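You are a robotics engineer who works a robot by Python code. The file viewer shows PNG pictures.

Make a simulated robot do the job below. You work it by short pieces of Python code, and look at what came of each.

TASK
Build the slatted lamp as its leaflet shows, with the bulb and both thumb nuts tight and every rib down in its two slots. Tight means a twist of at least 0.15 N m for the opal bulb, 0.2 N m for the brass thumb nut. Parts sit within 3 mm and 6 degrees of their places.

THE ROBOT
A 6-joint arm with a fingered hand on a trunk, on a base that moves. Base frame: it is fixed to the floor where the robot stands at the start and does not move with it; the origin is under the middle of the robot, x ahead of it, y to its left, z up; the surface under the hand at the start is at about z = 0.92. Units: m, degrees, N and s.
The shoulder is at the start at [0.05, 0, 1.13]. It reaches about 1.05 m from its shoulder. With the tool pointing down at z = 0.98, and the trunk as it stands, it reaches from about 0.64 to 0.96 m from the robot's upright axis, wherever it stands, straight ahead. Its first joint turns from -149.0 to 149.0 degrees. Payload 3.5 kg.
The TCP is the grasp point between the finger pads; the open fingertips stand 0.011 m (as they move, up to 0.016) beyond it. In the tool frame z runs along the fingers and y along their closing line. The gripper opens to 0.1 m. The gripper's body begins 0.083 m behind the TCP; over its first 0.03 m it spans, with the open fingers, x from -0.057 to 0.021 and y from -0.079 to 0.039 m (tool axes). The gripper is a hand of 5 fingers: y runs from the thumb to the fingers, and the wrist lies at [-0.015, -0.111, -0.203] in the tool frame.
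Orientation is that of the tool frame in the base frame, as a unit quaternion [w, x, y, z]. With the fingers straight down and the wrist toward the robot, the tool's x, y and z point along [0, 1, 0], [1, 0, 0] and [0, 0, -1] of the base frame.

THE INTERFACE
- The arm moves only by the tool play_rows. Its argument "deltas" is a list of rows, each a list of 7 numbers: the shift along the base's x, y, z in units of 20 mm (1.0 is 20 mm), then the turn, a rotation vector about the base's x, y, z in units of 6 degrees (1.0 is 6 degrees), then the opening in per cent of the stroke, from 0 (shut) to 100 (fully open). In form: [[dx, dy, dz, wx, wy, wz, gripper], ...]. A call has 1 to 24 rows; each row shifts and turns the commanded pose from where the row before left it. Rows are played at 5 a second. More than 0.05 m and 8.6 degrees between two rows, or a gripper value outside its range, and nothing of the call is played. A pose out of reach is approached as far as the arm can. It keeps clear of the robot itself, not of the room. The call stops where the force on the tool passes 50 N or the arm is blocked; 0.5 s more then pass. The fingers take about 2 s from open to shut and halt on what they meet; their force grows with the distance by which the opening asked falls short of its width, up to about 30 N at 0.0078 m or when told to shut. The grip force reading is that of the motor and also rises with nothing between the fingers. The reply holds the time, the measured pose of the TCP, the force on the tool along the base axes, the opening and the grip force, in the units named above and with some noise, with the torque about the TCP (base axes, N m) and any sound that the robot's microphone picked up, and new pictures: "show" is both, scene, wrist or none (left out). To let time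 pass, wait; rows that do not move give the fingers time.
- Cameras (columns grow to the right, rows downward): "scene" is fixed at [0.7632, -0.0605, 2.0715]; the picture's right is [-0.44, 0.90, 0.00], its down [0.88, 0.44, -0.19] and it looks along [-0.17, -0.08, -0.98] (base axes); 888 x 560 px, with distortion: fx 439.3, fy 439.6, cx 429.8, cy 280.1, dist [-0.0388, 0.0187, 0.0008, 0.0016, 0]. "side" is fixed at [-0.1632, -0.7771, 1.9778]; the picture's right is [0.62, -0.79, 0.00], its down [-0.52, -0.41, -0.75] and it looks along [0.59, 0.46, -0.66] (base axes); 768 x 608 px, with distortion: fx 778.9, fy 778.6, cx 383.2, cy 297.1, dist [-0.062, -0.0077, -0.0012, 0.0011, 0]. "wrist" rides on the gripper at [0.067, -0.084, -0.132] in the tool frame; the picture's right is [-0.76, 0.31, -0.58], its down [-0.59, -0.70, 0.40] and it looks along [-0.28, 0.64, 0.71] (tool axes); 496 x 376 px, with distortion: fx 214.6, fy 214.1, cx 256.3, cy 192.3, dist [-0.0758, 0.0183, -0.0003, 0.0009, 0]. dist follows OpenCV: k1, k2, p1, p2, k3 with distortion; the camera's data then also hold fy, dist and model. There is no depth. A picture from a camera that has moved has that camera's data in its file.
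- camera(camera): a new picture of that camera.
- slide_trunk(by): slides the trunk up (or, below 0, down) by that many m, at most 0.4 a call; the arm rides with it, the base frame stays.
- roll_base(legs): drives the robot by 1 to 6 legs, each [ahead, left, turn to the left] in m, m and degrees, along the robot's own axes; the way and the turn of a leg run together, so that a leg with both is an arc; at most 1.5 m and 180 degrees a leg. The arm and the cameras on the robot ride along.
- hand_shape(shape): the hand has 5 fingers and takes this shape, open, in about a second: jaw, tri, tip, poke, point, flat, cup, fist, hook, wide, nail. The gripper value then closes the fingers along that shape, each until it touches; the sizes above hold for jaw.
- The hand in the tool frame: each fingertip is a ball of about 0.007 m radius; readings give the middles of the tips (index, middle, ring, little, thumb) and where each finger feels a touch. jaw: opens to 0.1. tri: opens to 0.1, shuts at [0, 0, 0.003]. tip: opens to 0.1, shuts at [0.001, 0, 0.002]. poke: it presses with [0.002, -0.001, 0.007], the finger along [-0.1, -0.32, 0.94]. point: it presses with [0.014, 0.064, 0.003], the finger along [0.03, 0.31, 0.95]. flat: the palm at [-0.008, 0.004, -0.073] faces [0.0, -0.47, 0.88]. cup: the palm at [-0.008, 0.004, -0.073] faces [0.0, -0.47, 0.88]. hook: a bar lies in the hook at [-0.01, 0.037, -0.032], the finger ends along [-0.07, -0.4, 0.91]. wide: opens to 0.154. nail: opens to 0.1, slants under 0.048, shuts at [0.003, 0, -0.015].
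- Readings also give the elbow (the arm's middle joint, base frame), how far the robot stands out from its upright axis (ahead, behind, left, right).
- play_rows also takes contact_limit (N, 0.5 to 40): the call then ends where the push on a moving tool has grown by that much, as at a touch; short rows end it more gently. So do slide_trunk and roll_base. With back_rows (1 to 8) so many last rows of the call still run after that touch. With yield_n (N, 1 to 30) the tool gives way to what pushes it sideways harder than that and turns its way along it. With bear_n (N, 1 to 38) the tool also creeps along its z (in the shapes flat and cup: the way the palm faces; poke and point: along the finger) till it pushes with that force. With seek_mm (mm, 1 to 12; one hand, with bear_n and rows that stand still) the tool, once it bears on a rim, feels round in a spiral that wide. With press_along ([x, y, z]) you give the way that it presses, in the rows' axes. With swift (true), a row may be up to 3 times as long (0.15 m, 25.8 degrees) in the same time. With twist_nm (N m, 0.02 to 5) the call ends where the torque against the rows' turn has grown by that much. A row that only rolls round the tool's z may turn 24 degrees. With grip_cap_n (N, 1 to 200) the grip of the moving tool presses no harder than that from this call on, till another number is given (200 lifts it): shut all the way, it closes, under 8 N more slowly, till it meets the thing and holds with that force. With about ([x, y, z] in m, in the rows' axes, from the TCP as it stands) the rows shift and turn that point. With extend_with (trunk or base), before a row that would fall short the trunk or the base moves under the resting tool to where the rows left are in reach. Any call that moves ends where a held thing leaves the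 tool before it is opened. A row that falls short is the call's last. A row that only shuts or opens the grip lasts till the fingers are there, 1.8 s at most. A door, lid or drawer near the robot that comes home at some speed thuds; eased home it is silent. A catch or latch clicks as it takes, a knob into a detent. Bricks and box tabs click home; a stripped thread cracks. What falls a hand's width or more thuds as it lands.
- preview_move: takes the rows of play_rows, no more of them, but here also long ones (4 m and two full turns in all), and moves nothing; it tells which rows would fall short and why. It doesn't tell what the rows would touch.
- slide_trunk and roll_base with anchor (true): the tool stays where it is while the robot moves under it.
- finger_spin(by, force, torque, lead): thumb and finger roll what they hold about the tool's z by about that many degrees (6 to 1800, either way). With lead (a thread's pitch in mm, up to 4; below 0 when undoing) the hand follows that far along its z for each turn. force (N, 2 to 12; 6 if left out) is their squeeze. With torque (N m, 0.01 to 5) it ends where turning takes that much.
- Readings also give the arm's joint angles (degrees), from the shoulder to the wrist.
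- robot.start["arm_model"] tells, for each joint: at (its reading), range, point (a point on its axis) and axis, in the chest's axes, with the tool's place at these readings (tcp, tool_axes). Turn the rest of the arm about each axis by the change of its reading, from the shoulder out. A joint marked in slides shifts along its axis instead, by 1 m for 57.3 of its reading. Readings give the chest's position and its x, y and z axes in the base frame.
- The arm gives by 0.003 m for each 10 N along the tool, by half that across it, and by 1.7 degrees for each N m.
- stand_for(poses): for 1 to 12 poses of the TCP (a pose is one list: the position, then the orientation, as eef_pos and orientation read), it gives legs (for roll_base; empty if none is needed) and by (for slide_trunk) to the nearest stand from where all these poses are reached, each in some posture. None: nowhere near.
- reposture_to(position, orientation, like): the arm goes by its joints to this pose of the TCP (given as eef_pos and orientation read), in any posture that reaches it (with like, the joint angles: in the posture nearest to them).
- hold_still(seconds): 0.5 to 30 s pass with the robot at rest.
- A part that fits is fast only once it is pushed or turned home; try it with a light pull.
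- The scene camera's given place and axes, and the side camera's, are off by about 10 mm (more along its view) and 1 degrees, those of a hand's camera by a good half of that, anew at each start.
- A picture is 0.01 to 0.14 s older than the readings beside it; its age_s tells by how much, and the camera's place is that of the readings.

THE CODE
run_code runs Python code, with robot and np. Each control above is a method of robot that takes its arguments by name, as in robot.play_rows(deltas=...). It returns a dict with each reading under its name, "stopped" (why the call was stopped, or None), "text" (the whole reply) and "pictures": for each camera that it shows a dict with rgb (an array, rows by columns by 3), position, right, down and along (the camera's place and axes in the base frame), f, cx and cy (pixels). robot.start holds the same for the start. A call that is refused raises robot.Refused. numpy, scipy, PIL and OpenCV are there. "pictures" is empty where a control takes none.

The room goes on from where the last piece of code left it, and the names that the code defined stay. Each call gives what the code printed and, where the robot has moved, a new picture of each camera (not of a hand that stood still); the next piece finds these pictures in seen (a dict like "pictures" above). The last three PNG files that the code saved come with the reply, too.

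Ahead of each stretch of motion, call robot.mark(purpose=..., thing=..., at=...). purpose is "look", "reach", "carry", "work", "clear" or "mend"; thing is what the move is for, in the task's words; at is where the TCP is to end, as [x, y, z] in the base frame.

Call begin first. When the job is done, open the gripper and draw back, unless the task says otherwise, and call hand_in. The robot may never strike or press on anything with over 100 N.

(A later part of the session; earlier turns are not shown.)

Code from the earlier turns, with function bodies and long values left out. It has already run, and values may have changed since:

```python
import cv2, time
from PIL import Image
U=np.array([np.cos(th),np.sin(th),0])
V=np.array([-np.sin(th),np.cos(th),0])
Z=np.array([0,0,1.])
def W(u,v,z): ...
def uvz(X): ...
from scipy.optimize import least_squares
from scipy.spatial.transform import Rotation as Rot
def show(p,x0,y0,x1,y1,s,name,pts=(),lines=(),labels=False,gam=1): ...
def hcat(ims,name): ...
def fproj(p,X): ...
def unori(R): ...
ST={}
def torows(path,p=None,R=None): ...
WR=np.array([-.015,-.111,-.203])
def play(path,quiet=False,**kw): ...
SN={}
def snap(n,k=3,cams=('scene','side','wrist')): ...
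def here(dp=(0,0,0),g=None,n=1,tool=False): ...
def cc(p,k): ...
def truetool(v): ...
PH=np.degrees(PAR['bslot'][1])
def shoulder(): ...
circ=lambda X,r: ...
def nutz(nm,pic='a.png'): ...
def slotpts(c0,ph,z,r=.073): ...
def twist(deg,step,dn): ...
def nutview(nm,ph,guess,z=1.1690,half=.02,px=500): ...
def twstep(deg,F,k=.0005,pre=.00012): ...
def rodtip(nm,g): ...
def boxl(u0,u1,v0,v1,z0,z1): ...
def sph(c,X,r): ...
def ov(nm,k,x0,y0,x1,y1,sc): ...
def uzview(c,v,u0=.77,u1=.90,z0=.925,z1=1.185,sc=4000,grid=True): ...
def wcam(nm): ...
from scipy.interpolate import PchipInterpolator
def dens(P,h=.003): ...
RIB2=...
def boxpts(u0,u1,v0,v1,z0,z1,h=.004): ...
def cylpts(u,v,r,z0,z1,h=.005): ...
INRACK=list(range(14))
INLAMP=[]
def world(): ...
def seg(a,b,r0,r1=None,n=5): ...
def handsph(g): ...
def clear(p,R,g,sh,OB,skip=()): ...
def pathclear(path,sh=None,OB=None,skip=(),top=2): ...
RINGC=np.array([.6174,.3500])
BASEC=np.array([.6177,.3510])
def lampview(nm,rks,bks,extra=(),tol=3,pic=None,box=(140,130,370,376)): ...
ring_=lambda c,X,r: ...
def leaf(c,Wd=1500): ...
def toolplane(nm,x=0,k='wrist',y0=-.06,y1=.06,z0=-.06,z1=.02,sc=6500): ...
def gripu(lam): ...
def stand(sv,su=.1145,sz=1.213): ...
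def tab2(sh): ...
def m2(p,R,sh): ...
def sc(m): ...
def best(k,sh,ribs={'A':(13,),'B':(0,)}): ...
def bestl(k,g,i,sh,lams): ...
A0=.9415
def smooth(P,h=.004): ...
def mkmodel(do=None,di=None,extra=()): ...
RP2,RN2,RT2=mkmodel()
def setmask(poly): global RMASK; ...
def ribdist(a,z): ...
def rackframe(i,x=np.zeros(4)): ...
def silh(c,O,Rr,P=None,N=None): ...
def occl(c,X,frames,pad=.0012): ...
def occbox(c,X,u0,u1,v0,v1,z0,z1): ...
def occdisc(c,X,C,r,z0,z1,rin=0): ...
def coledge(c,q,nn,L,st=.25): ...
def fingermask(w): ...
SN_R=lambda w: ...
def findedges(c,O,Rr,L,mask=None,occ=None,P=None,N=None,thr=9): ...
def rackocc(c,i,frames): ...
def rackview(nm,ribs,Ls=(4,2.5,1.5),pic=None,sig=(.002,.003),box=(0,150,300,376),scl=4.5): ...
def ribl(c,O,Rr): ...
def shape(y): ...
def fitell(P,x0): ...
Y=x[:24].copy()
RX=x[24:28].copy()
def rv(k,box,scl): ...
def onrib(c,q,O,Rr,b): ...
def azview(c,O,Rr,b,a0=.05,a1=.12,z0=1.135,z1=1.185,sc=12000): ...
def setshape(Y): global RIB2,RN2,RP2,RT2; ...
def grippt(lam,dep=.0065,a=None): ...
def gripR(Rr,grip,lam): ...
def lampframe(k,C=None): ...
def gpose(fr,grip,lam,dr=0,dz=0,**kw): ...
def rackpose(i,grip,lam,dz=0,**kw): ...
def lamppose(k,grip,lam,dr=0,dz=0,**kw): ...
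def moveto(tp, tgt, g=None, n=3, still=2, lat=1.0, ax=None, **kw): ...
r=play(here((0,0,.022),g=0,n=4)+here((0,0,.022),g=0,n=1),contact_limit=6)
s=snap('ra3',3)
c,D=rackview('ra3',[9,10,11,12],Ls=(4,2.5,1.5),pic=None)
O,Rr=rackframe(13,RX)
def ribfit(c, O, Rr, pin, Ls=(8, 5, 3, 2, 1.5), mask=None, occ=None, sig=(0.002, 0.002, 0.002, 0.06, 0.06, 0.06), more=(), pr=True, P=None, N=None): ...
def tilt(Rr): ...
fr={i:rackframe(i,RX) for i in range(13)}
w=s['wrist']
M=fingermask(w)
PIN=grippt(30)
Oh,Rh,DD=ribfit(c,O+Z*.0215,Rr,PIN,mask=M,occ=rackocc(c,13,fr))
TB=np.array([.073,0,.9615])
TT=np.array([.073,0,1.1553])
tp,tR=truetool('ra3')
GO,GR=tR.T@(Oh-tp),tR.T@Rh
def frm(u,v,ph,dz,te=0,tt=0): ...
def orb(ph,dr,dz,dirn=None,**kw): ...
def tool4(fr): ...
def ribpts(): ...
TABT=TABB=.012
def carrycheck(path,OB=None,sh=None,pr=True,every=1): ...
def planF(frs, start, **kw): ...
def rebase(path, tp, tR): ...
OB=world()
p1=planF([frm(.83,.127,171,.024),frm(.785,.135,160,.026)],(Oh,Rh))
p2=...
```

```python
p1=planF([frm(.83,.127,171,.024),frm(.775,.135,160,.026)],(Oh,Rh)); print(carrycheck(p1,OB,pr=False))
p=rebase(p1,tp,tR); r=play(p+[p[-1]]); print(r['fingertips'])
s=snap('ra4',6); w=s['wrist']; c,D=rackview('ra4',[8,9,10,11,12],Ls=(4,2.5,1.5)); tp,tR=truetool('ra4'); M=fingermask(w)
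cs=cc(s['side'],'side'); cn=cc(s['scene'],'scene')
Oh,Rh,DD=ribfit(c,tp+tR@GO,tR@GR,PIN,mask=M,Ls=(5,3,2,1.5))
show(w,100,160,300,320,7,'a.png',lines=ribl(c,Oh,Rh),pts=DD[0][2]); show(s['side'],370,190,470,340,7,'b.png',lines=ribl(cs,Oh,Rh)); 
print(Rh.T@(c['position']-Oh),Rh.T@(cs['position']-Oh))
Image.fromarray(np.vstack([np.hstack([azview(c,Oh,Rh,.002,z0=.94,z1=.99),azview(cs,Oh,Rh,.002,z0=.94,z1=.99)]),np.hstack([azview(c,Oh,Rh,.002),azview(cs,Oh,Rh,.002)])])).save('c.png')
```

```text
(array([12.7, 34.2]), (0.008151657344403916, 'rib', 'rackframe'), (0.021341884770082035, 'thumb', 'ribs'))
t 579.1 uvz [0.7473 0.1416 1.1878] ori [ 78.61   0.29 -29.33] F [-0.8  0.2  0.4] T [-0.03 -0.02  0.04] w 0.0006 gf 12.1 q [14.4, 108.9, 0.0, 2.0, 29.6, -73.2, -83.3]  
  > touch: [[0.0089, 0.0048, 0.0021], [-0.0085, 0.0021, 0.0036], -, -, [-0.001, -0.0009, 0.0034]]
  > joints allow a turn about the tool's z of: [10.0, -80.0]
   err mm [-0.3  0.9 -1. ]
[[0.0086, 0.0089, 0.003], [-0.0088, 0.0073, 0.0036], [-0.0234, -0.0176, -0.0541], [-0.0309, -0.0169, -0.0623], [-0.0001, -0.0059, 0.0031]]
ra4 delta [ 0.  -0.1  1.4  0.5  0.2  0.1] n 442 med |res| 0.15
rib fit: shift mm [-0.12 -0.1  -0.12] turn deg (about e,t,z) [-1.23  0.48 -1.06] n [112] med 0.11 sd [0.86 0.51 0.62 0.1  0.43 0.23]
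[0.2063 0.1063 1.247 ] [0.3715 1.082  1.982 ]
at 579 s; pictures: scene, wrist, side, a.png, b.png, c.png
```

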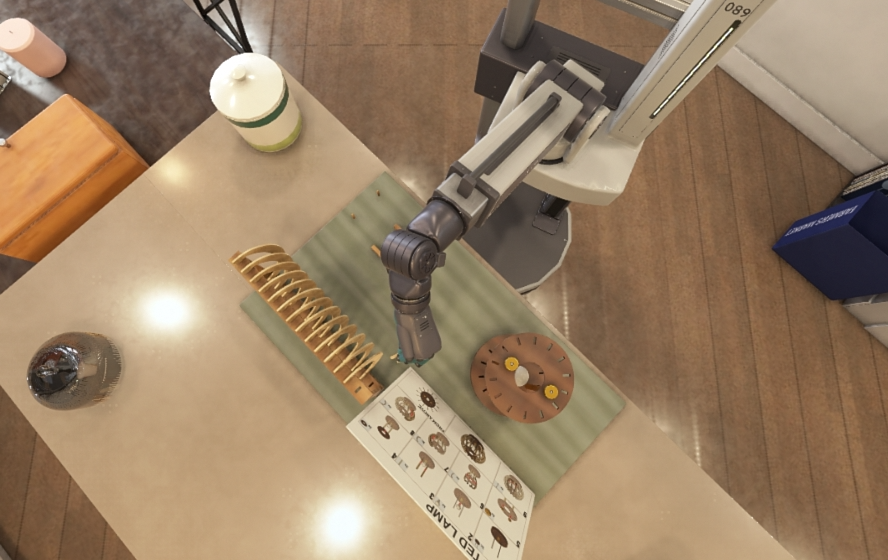

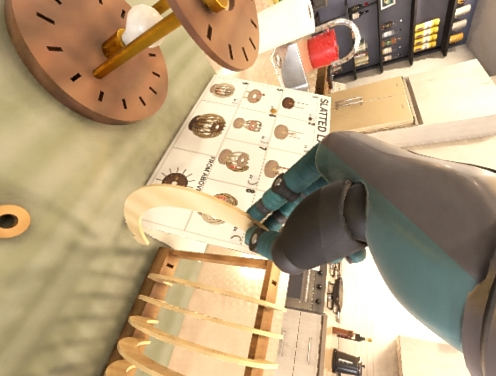

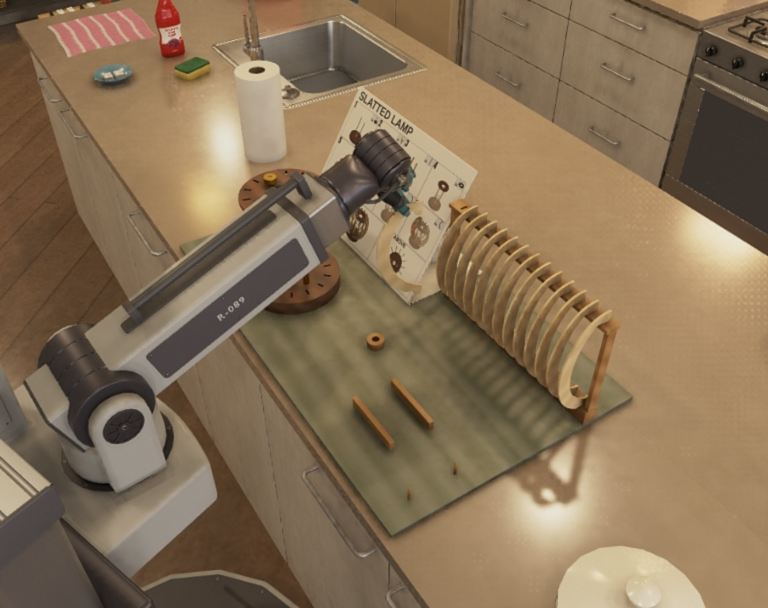

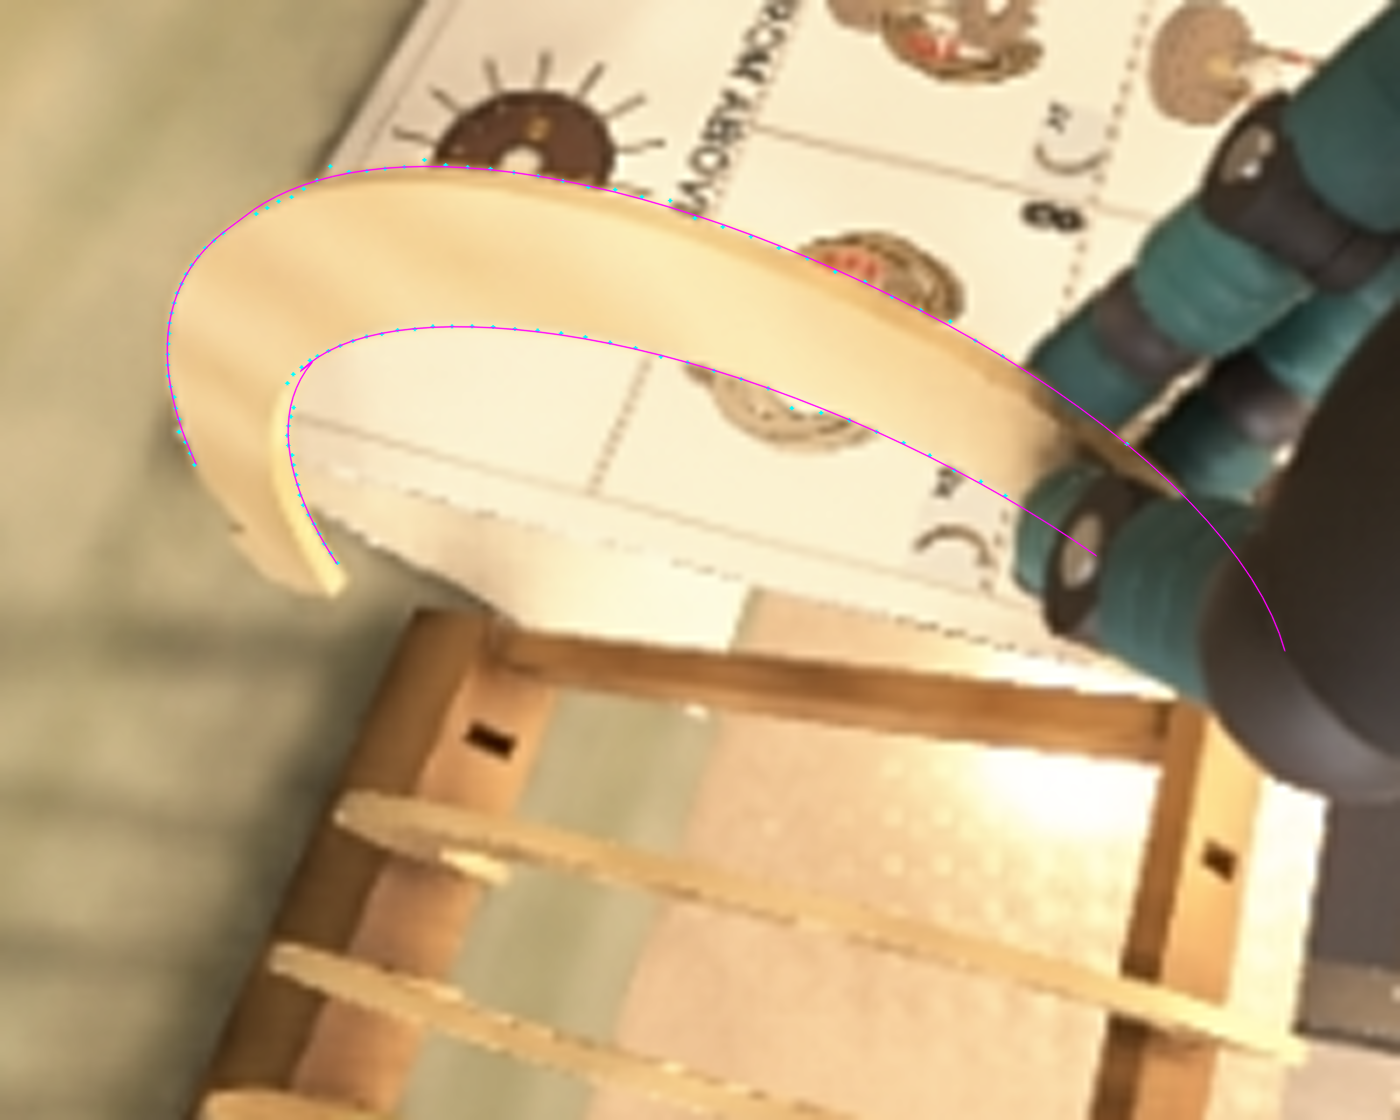

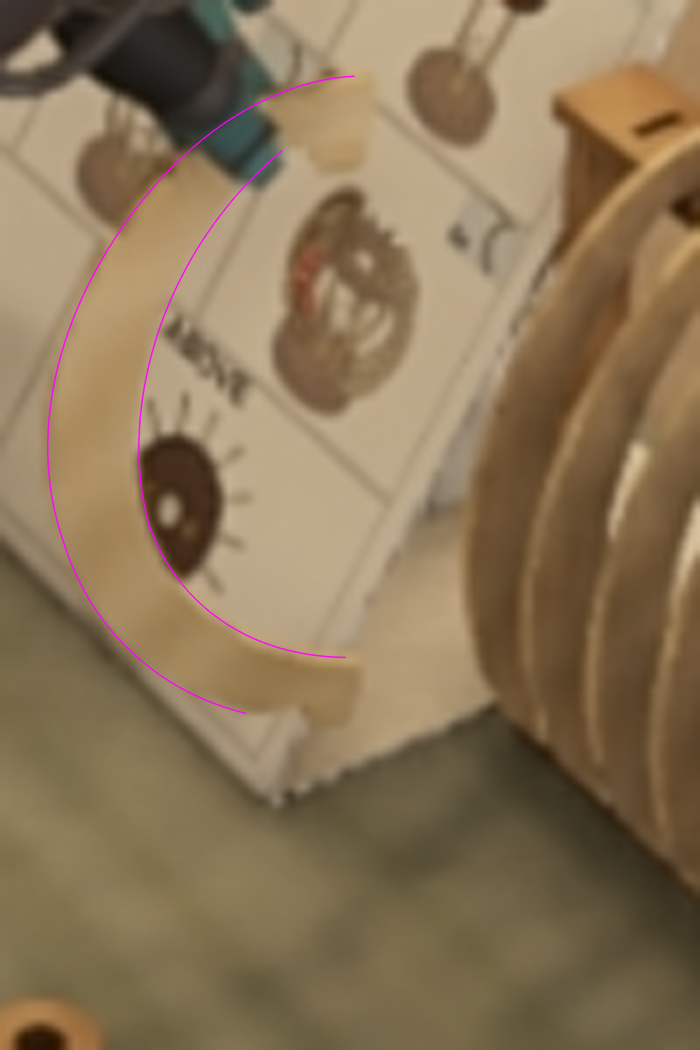

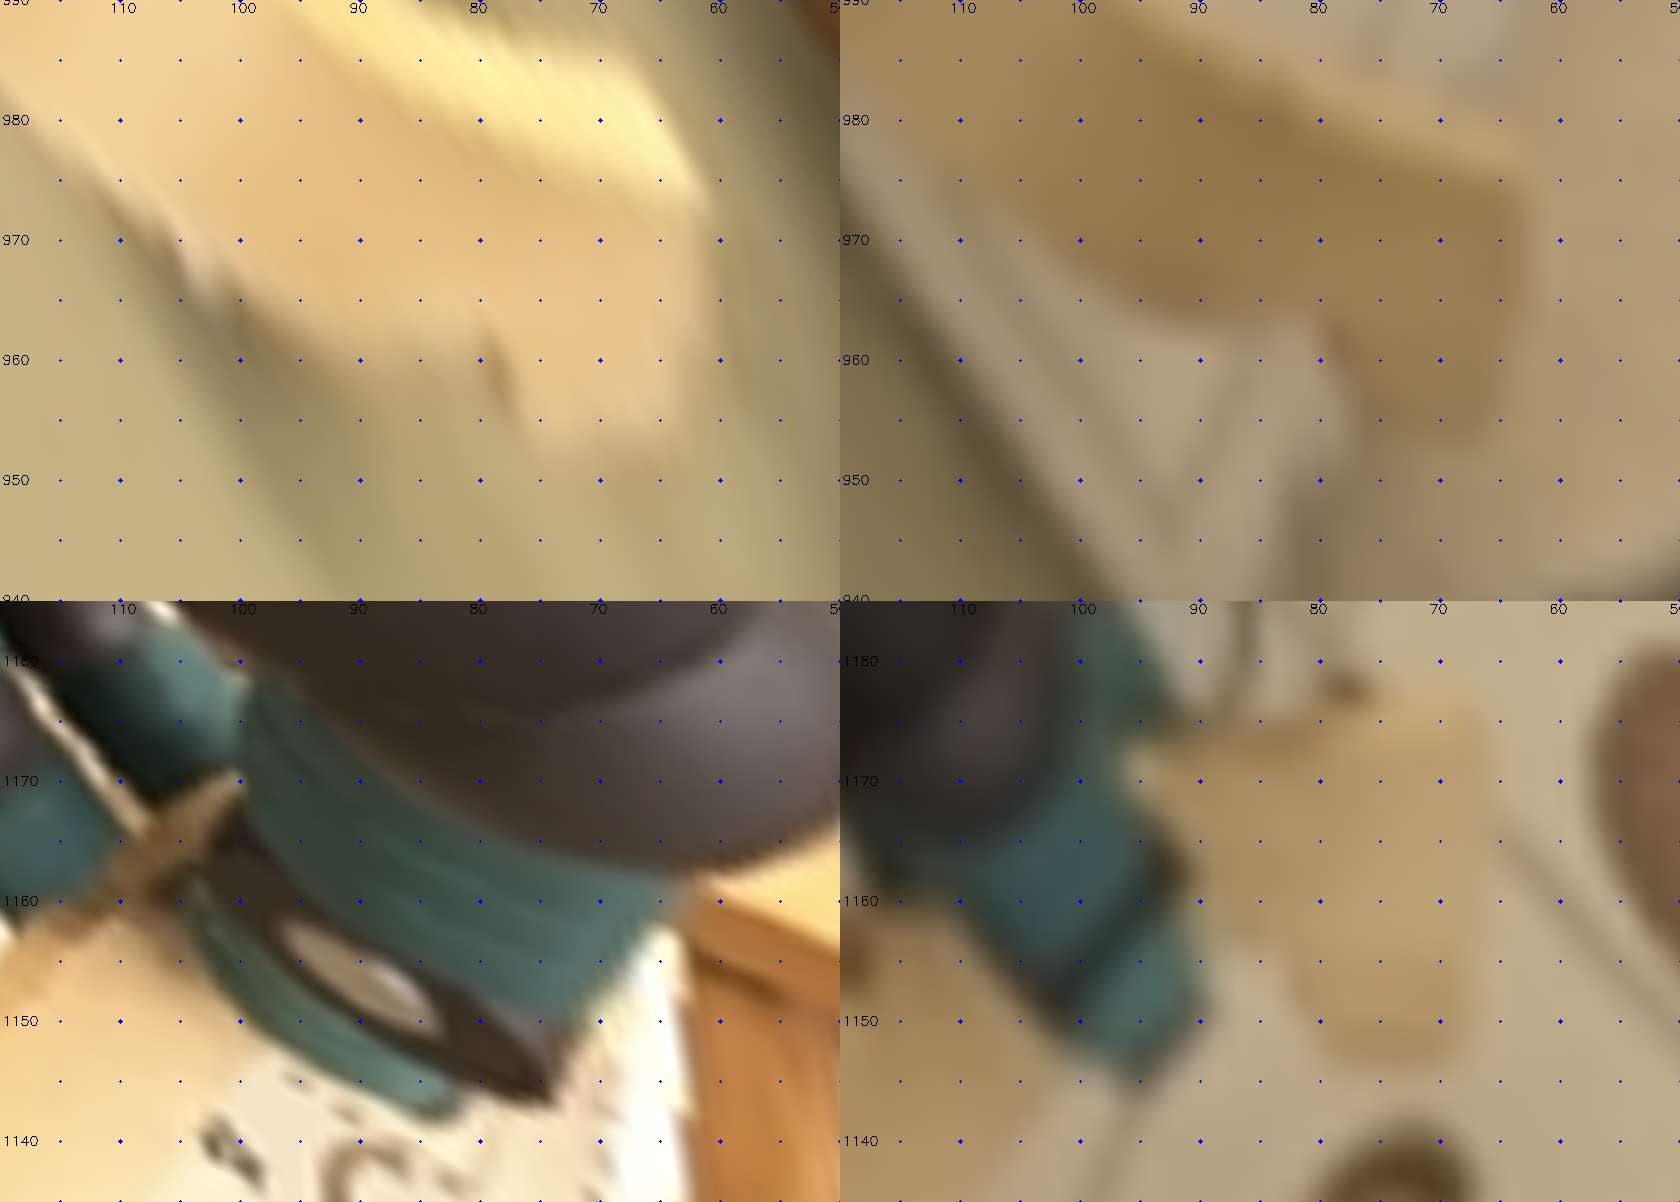

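```python
TD=dict(zb=.9622,lb=.0097,zt=1.1553,lt=.0095,tp=.0014)
def polyedges(V_,tag,h=.0022,m=.0012):
    P=[];N=[]
    for a,b in zip(V_[:-1],V_[1:]):
        a,b=np.array(a),np.array(b); L=np.linalg.norm(b-a)
        if L<.003: continue
        t=(b-a)/L
        for s_ in np.linspace(m,L-m,max(2,int((L-2*m)/h)+1)): P.append(a+t*s_); N.append([-t[1],t[0]])
    return np.array(P),np.array(N),np.array([tag]*len(P))
def setshape(Y):
    global RP2,RN2,RT2,RIB2,POLY
    P,N,T=shape(Y); o=P[T=='o']; i_=P[T=='i']; d=TD
    B=[(.091,d['zb']),(.080,d['zb']),(.080-d['tp'],d['zb']-d['lb']),(.066+d['tp'],d['zb']-d['lb']),(.066,d['zb']),(.064,d['zb']),(.064,i_[-1,1])]
    Tt=[(i_[0,0]-.0005,d['zt']),(.080,d['zt']),(.080-d['tp'],d['zt']-d['lt']),(.066+d['tp'],d['zt']-d['lt']),(.066,d['zt']),(.064,d['zt']),(.064,o[0,1]),(o[0,0],o[0,1])]
    b=polyedges(B,'b'); t=polyedges(Tt,'t'); RP2,RN2,RT2=np.vstack([P,b[0],t[0]]),np.vstack([N,b[1],t[1]]),np.r_[T,b[2],t[2]]
    POLY=np.vstack([o,B,i_[::-1],Tt]); setmask(POLY)
    g_=np.array([(a,z) for a in np.arange(.06,.16,.004) for z in np.arange(.95,1.18,.004)]); Q=np.vstack([dens(np.vstack([POLY,POLY[:1]]),.002),g_[ribdist(g_[:,0],g_[:,1])==0]]); RIB2=np.c_[A0-Q[:,0],Q[:,1]]
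setshape(Y); TABT=TABB=.0095
print(RN2[RT2=='b'][[0,6,10,-1]].round(1),RP2[RT2=='i'][[0,-1]],RP2[RT2=='o'][[0,-1]])
def handocc(c,tp,tR,sh=None,g=4,pad=.004):
    S=handsph(g); B=[(tp+tR@a,r_) for v in S.values() for a,r_ in v]; sh=shoulder() if sh is None else sh; wp=tp+tR@WR
    B+=[(wp+(sh-wp)*t,.05 if t<.35 else .075) for t in np.linspace(.05,1,40)]; C=np.array([a for a,_ in B]); Rr=np.array([b for _,b in B])+pad
    def f(X):
        v=X-c['position']; L=np.linalg.norm(v,axis=1); v=v/L[:,None]; t=(C-c['position'])@v.T; d2=((C-c['position'])**2).sum(1)[:,None]-t**2; return ((d2<Rr[:,None]**2)&(t<L[None,:]+.003)).any(0)
    return f
Oh,Rh,DD=ribfit(c,Oh,Rh,PIN,mask=M,Ls=(2.5,1.5,1.5),more=[(cs,None,handocc(cs,tp,tR)),(cn,None,handocc(cn,tp,tR))])
def ov2(c,O,Rr,b,**kw):
    im=azview(c,O,Rr,b,**kw); z1=kw.get('z1',1.185); cv2.polylines(im,[np.round(np.c_[(.12-POLY[:,0])*12000,(z1-POLY[:,1])*12000]).astype(np.int32)],True,(255,0,255),1,cv2.LINE_AA); return im
Image.fromarray(np.vstack([np.hstack([ov2(c,Oh,Rh,.002,z0=.94,z1=.99),ov2(cs,Oh,Rh,.002,z0=.94,z1=.99)]),np.hstack([ov2(c,Oh,Rh,.002),ov2(cs,Oh,Rh,.002)])])).save('c.png')
show(w,100,160,300,280,7,'a.png',lines=ribl(c,Oh,Rh),pts=DD[0][2])
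GO1,GR1=tR.T@(Oh-tp),tR.T@Rh; print('pinch in tool',(GO1+GR1@[PIN[0],0,PIN[1]])*1e3,'turn since rack',np.degrees(Rot.from_matrix((truetool('ra2')[1].T@rackframe(13,RX)[1]).T@GR1).as_rotvec()))
print('rack pinch in tool',truetool('ra2')[1].T@(rackframe(13,RX)[0]+rackframe(13,RX)[1]@[PIN[0],0,PIN[1]]-truetool('ra2')[0])*1e3)
```

```text
[[-0.  -1. ]
 [ 1.  -0.1]
 [-0.  -1. ]
 [-1.   0. ]] [[0.0895 1.1555]
 [0.0664 0.9753]] [[0.0702 1.1728]
 [0.0956 0.9636]]
rib fit: shift mm [ 1.8   0.36 -1.1 ] turn deg (about e,t,z) [-0.1   1.03 -0.05] n [131, 143, 14] med 0.15 sd [0.3  0.23 0.48 0.06 0.18 0.21]
pinch in tool [1.0802 2.032  3.2813] turn since rack [-1.4305  1.799  -9.5783]
rack pinch in tool [-0.1933 -0.7134  1.5022]
at 579 s; pictures: c.png, a.png
```

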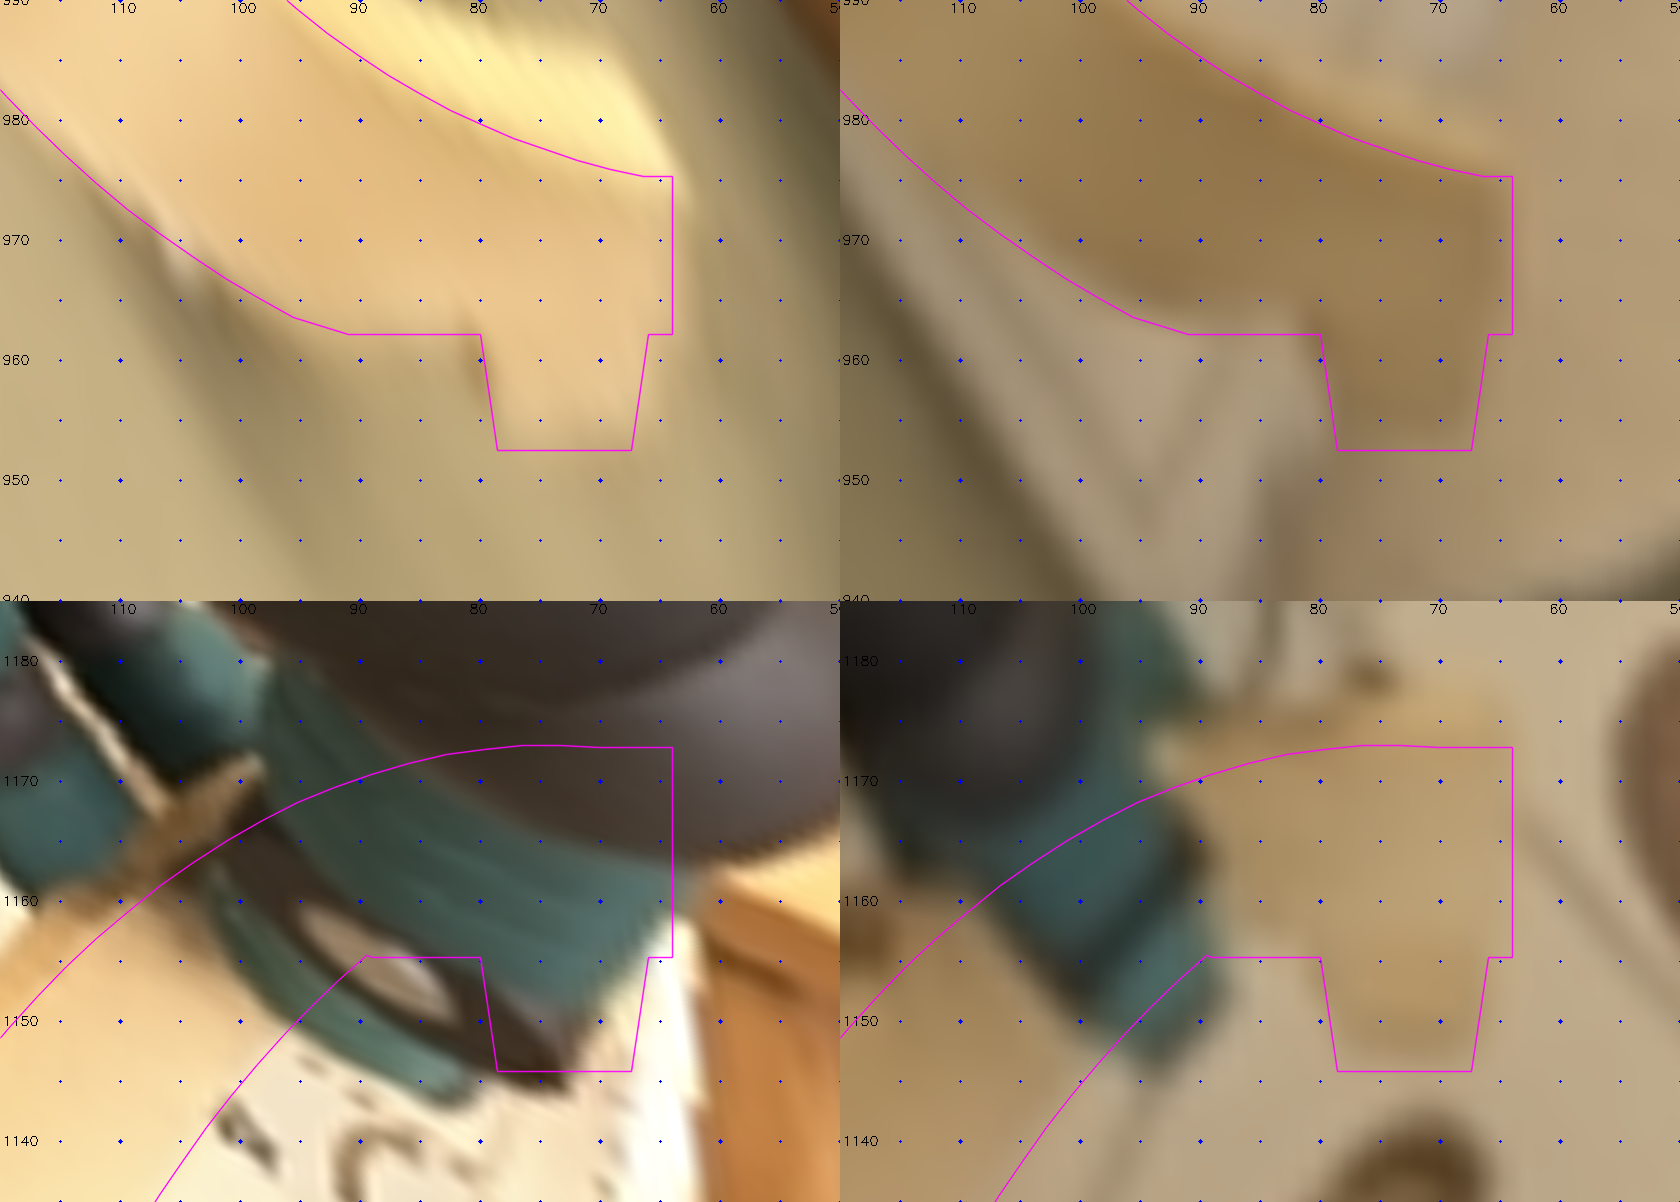

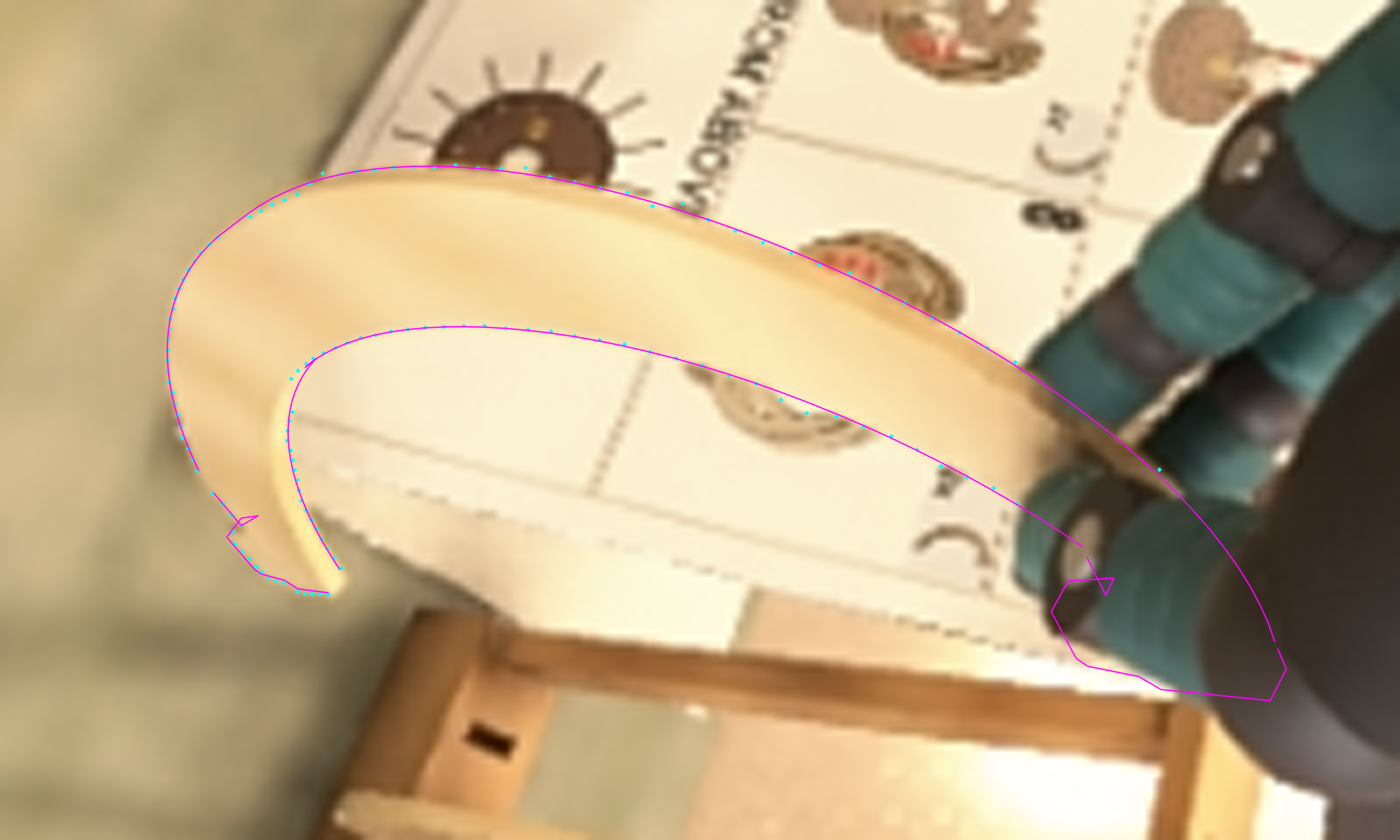

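```python
GO,GR=GO1,GR1
def ribpts(): return np.c_[A0-RIB2[:,0],0*RIB2[:,0],RIB2[:,1]]
ph3=PH+3*360/14
p2=planF([frm(.757,.23,122,.026),frm(.745,.335,97,.026),frm(.70,.43,90,.025),orb(ph3,.012,.021),orb(ph3,0,.0145)],(Oh,Rh)); print(len(p2),carrycheck(p2,OB,pr=False))
p=rebase(p2,tp,tR); print(robot.preview_move(deltas=torows(p))['text'][:60])
r=play(p+[p[-1]]*2); print(r['fingertips'])
s=snap('ra5',6); w=s['wrist']; show(w,60,60,340,330,4.5,'a.png'); show(s['scene'],470,310,640,450,7,'b.png'); show(s['side'],200,100,370,330,5,'c.png');
```

```text
15 (array([13.9, 26.5]), (0.003502382200228032, 'rib', 'lamp'), (0.014884335257883526, 'thumb', 'lamp'))
every row is in reach
fingertips at the last pose, as now be
t 583.4 uvz [0.6204 0.45   1.1769] ori [  6.52  -1.27 -27.78] F [ 0.5  0.9 -0.1] T [ 0.01 -0.02 -0.01] w 0.0008 gf 11.5 q [-36.3, 104.5, 0.0, 9.0, -43.6, -94.9, 32.1]  
  > mean force: [-0.19, 0.13, -0.01]
  > touch: [[0.009, 0.0034, 0.0019], [-0.0058, 0.002, 0.0034], -, -, [-0.0006, -0.0013, 0.0021]]
  > joints allow a turn about the tool's z of: [40.0, -80.0]
   err mm [-0.2  2.6 -1.1]
[[0.0086, 0.0089, 0.003], [-0.0076, 0.0062, 0.0022], [-0.0237, -0.0188, -0.0552], [-0.0319, -0.0172, -0.0624], [-0.0001, -0.0059, 0.0031]]
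at 583 s; pictures: scene, wrist, side, a.png, b.png, c.png
```

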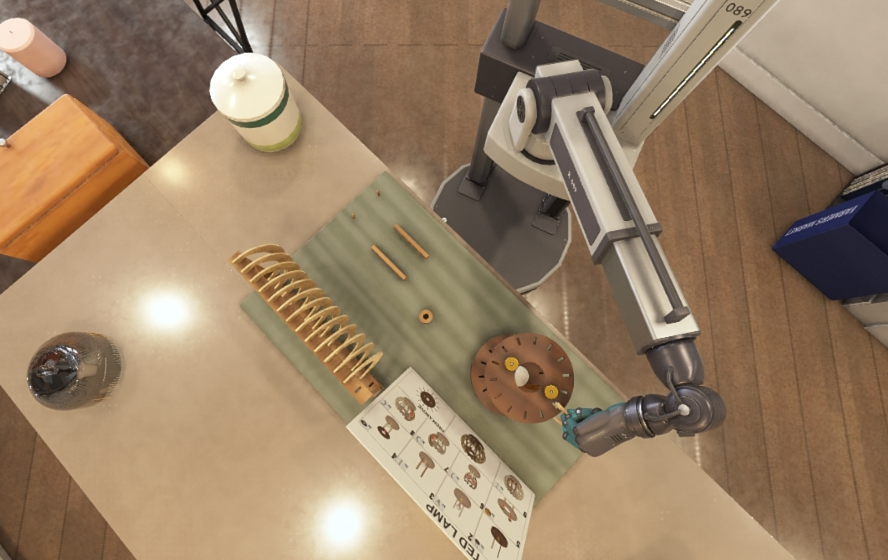

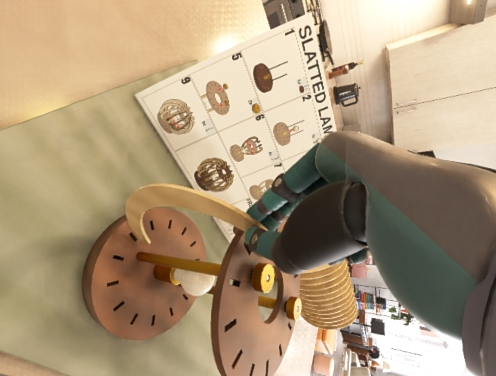

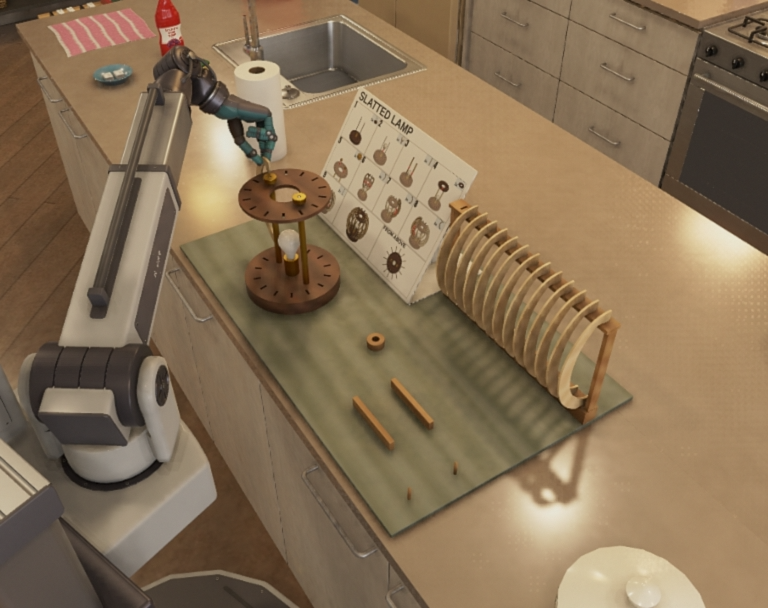

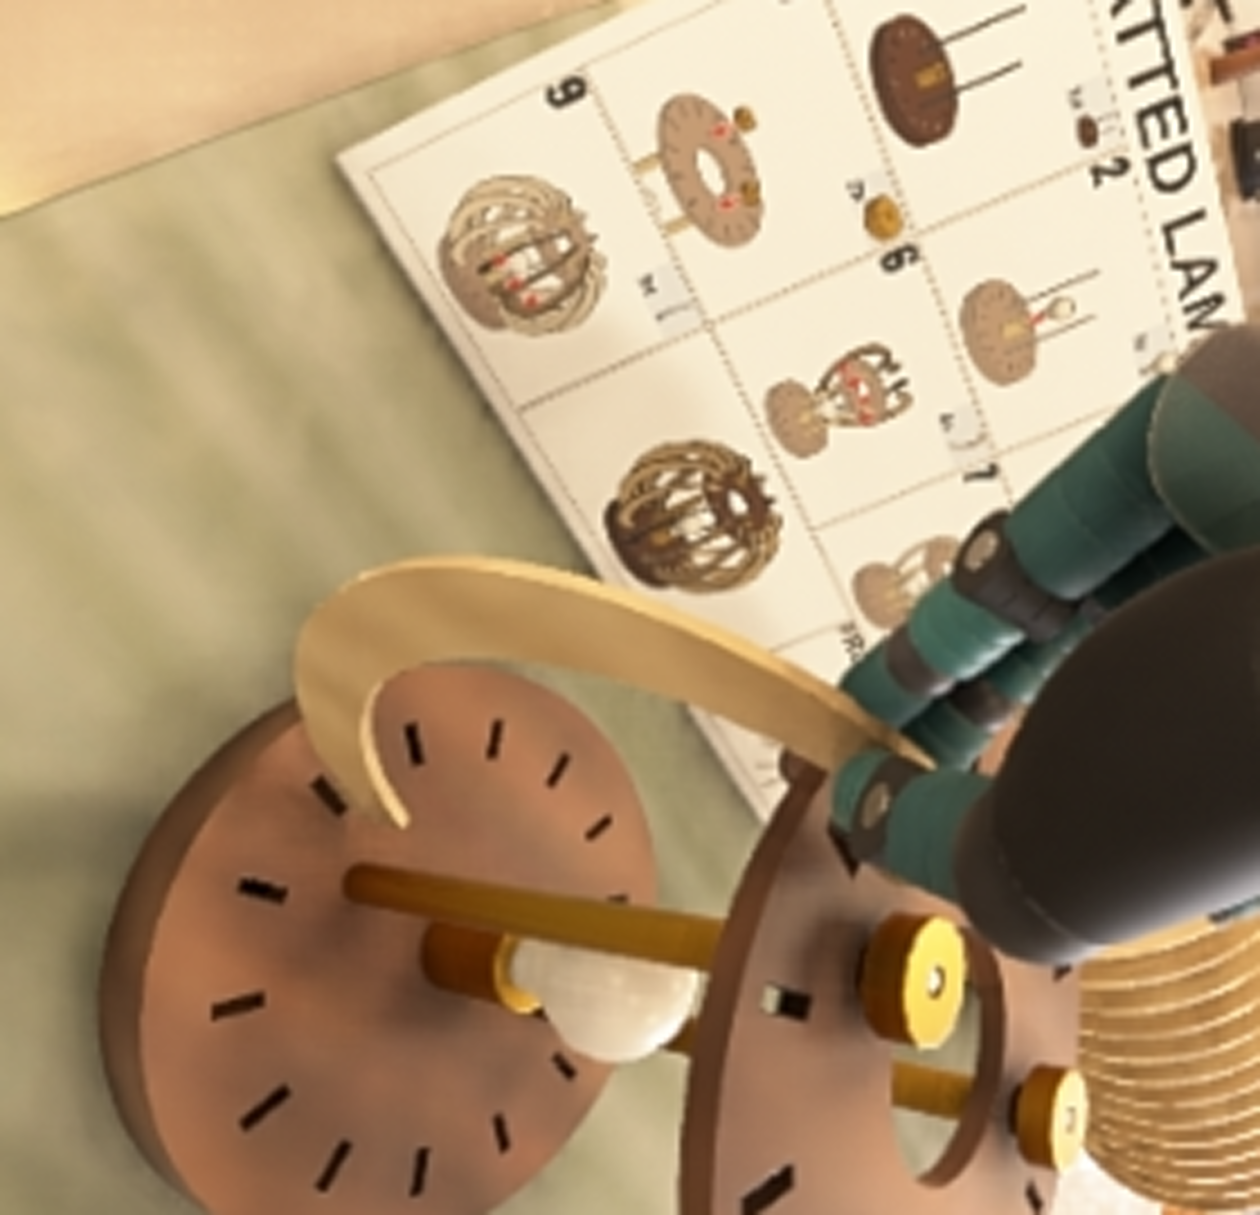

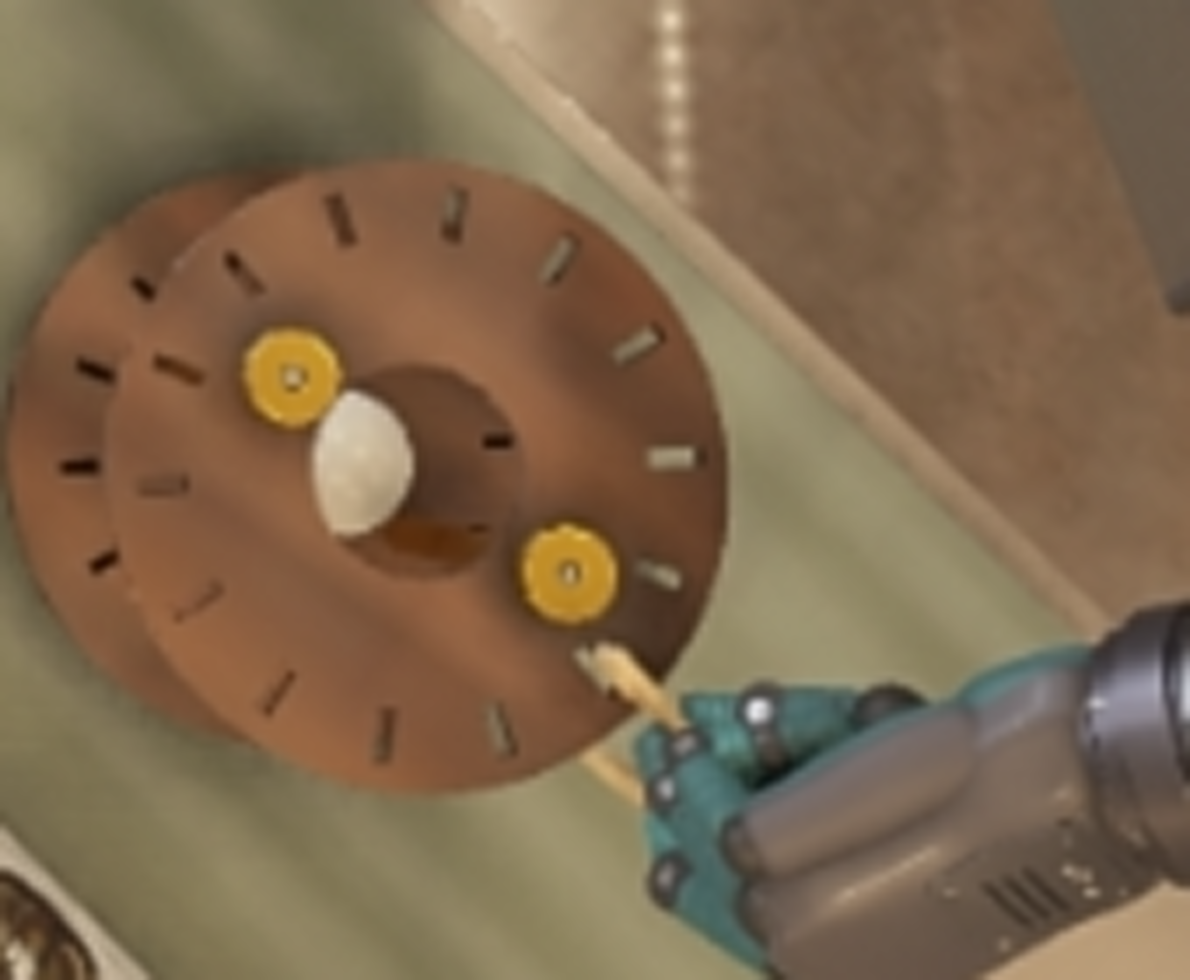

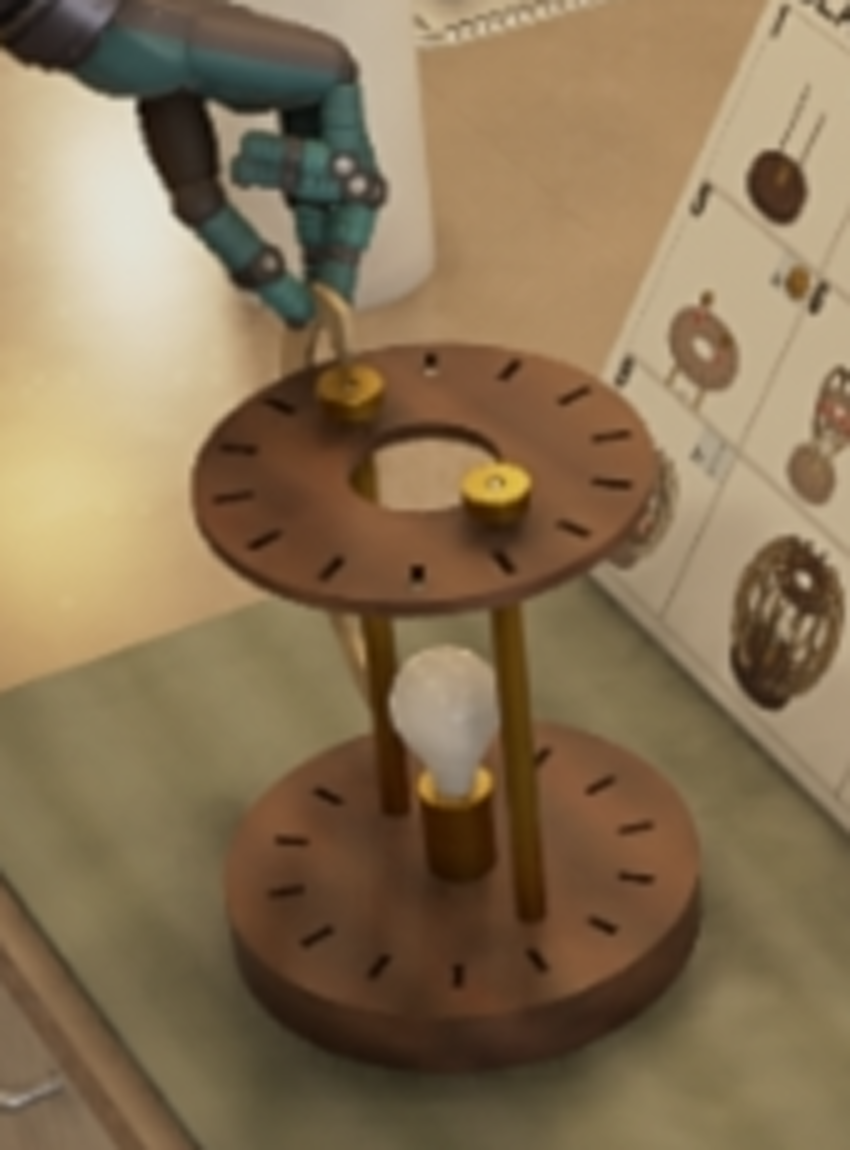

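```python
S=SN['ra5']; w=S['wrist']
c=lampview('ra5',[4,5,6,2],[0,1,2,4,5,6,7,8,9,10],pic='a.png',box=(0,0,496,376))
tp,tR=truetool('ra5'); print(uvz(tp).round(4),np.round(unori(tR),1))
O0,R0=tp+tR@GO,tR@GR
def rel(O,Rr,k):
    out=[]
    for T,C,z in((TB,BASEC,.9615),(TT,RINGC,1.1547)):
        F=lampframe(k,C); out.append(((F[1].T@(O+Rr@T-F[0]))-[.073,0,z])*1e3)
    rv=np.degrees(Rot.from_matrix(lampframe(k)[1].T@Rr).as_rotvec())
    print('bottom (r,t,z) mm',out[0].round(2),' top',out[1].round(2),' rot (e,t,z)',rv.round(2)); return out,rv
rel(O0,R0,3)
show(w,0,0,496,376,2.2,'a.png',lines=ribl(c,O0,R0),pts=np.vstack([fproj(c,slotpts(BASEC,PH,.9615)),fproj(c,slotpts(RINGC,PH,1.1547))]));
```

```text
ra5 delta [ 0.7 -0.6 -0.8 -4.8 -1.8  3.3] rms px 0.32
[(4, [1.4, 0.1]), (5, [-0.4, -0.0]), (6, [-0.2, -0.2]), (0, [-0.1, 0.1]), (1, [-0.1, 0.3]), (2, [-0.0, -0.1]), (4, [-0.3, -0.1]), (5, [0.2, -0.1]), (6, [0.1, -0.1]), (7, [0.1, -0.1]), (8, [-0.1, 0.0]), (9, [-0.1, 0.1]), (10, [0.1, 0.4])]
[0.6207 0.449  1.1777] [  6.8  -1.3 -27.7]
bottom (r,t,z) mm [-0.69  0.64 15.02]  top [ 0.73  0.8  15.62]  rot (e,t,z) [-0.12  0.12  0.11]
at 583 s; pictures: a.png
```

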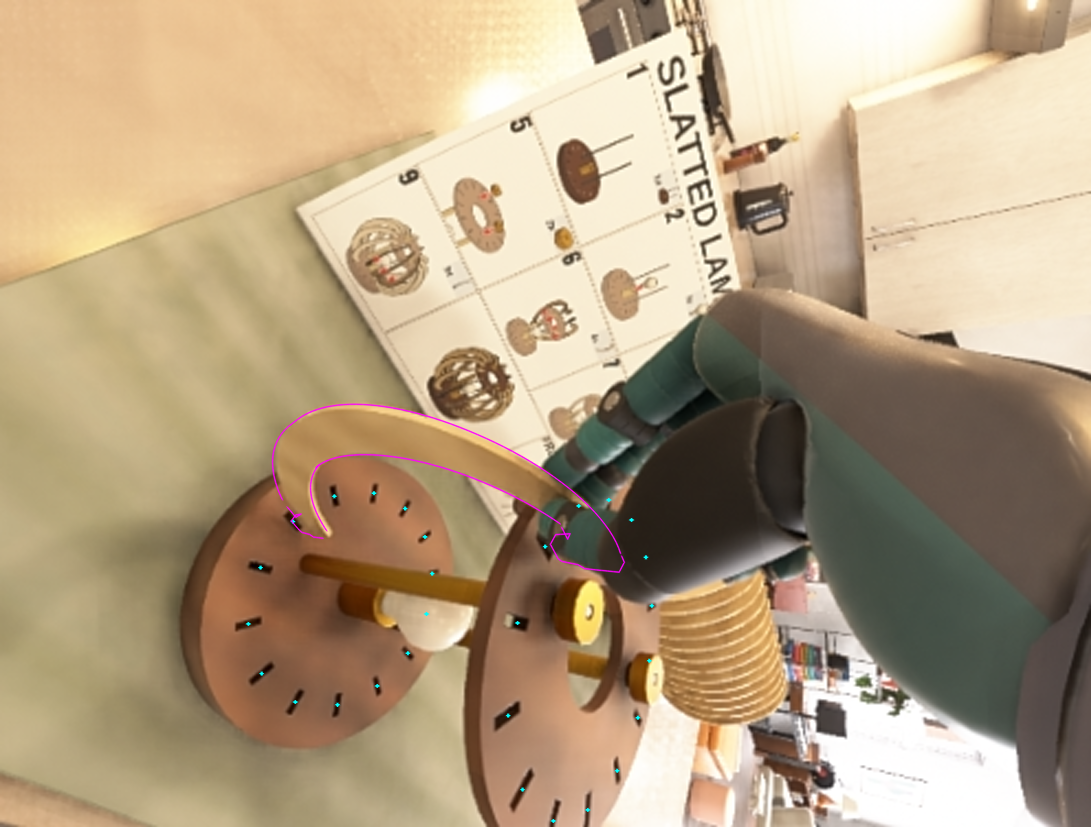

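```python
cs=cc(S['scene'],'scene'); cn=cc(S['side'],'side')
def lampocc(c_):
    return lambda X: occdisc(c_,X,W(*RINGC,0),.089,1.146,1.155,.0)|occl(c_,X,[lampframe(k) for k in INLAMP])
def oo(*fs): return lambda X: np.any([f(X) for f in fs],0)
O1,R1,DD=ribfit(c,O0,R0,PIN,Ls=(4,3,2,1.5),mask=fingermask(w),occ=lampocc(c))
rel(O1,R1,3)
O2,R2,DD=ribfit(c,O0,R0,PIN,Ls=(4,3,2,1.5),mask=fingermask(w),occ=lampocc(c),more=[(cs,None,oo(lampocc(cs),handocc(cs,tp,tR))),(cn,None,oo(lampocc(cn),handocc(cn,tp,tR)))])
rel(O2,R2,3)
def slotl(c_,k,C,z):
    O,Rr=lampframe(k,C); X=np.array([O+Rr@[.073+a*.00765,b*.0025,z] for a,b in((1,1),(1,-1),(-1,-1),(-1,1),(1,1))]); return fproj(c_,X)
a=show(w,100,170,300,290,5.5,None,lines=ribl(c,O1,R1)+[slotl(c,3,BASEC,.9615),slotl(c,3,RINGC,1.1547)],pts=DD[0][2]); b=show(w,100,170,300,290,5.5,None); Image.fromarray(np.vstack([a,b])).save('a.png')
for nm,c_ in(('b.png',cs),('c.png',cn)):
    q=fproj(c_,O1+R1@[.09,0,1.07])[0]; r_=55 if nm=='b.png' else 75
    a=show(c_,q[0]-r_,q[1]-r_,q[0]+r_,q[1]+r_,6.5*55/r_,None,lines=ribl(c_,O1,R1)+[slotl(c_,3,BASEC,.9615),slotl(c_,3,RINGC,1.1547)]); b=show(c_,q[0]-r_,q[1]-r_,q[0]+r_,q[1]+r_,6.5*55/r_,None); Image.fromarray(np.hstack([a,b])).save(nm)
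```

```text
rib fit: shift mm [-1.58 -0.29  0.39] turn deg (about e,t,z) [-0.64 -0.64  0.41] n [126] med 0.11 sd [1.27 0.64 0.8  0.13 0.62 0.25]
bottom (r,t,z) mm [-0.06 -2.04 15.16]  top [-0.81  0.28 15.73]  rot (e,t,z) [-0.76 -0.52  0.52]
rib fit: shift mm [0.06 0.68 0.73] turn deg (about e,t,z) [-0.82  0.07  0.48] n [125, 35, 85] med 0.11 sd [0.41 0.15 0.37 0.05 0.23 0.16]
bottom (r,t,z) mm [-0.86 -1.71 15.81]  top [ 0.78  1.21 16.38]  rot (e,t,z) [-0.93  0.19  0.59]
at 583 s; pictures: a.png, b.png, c.png
```

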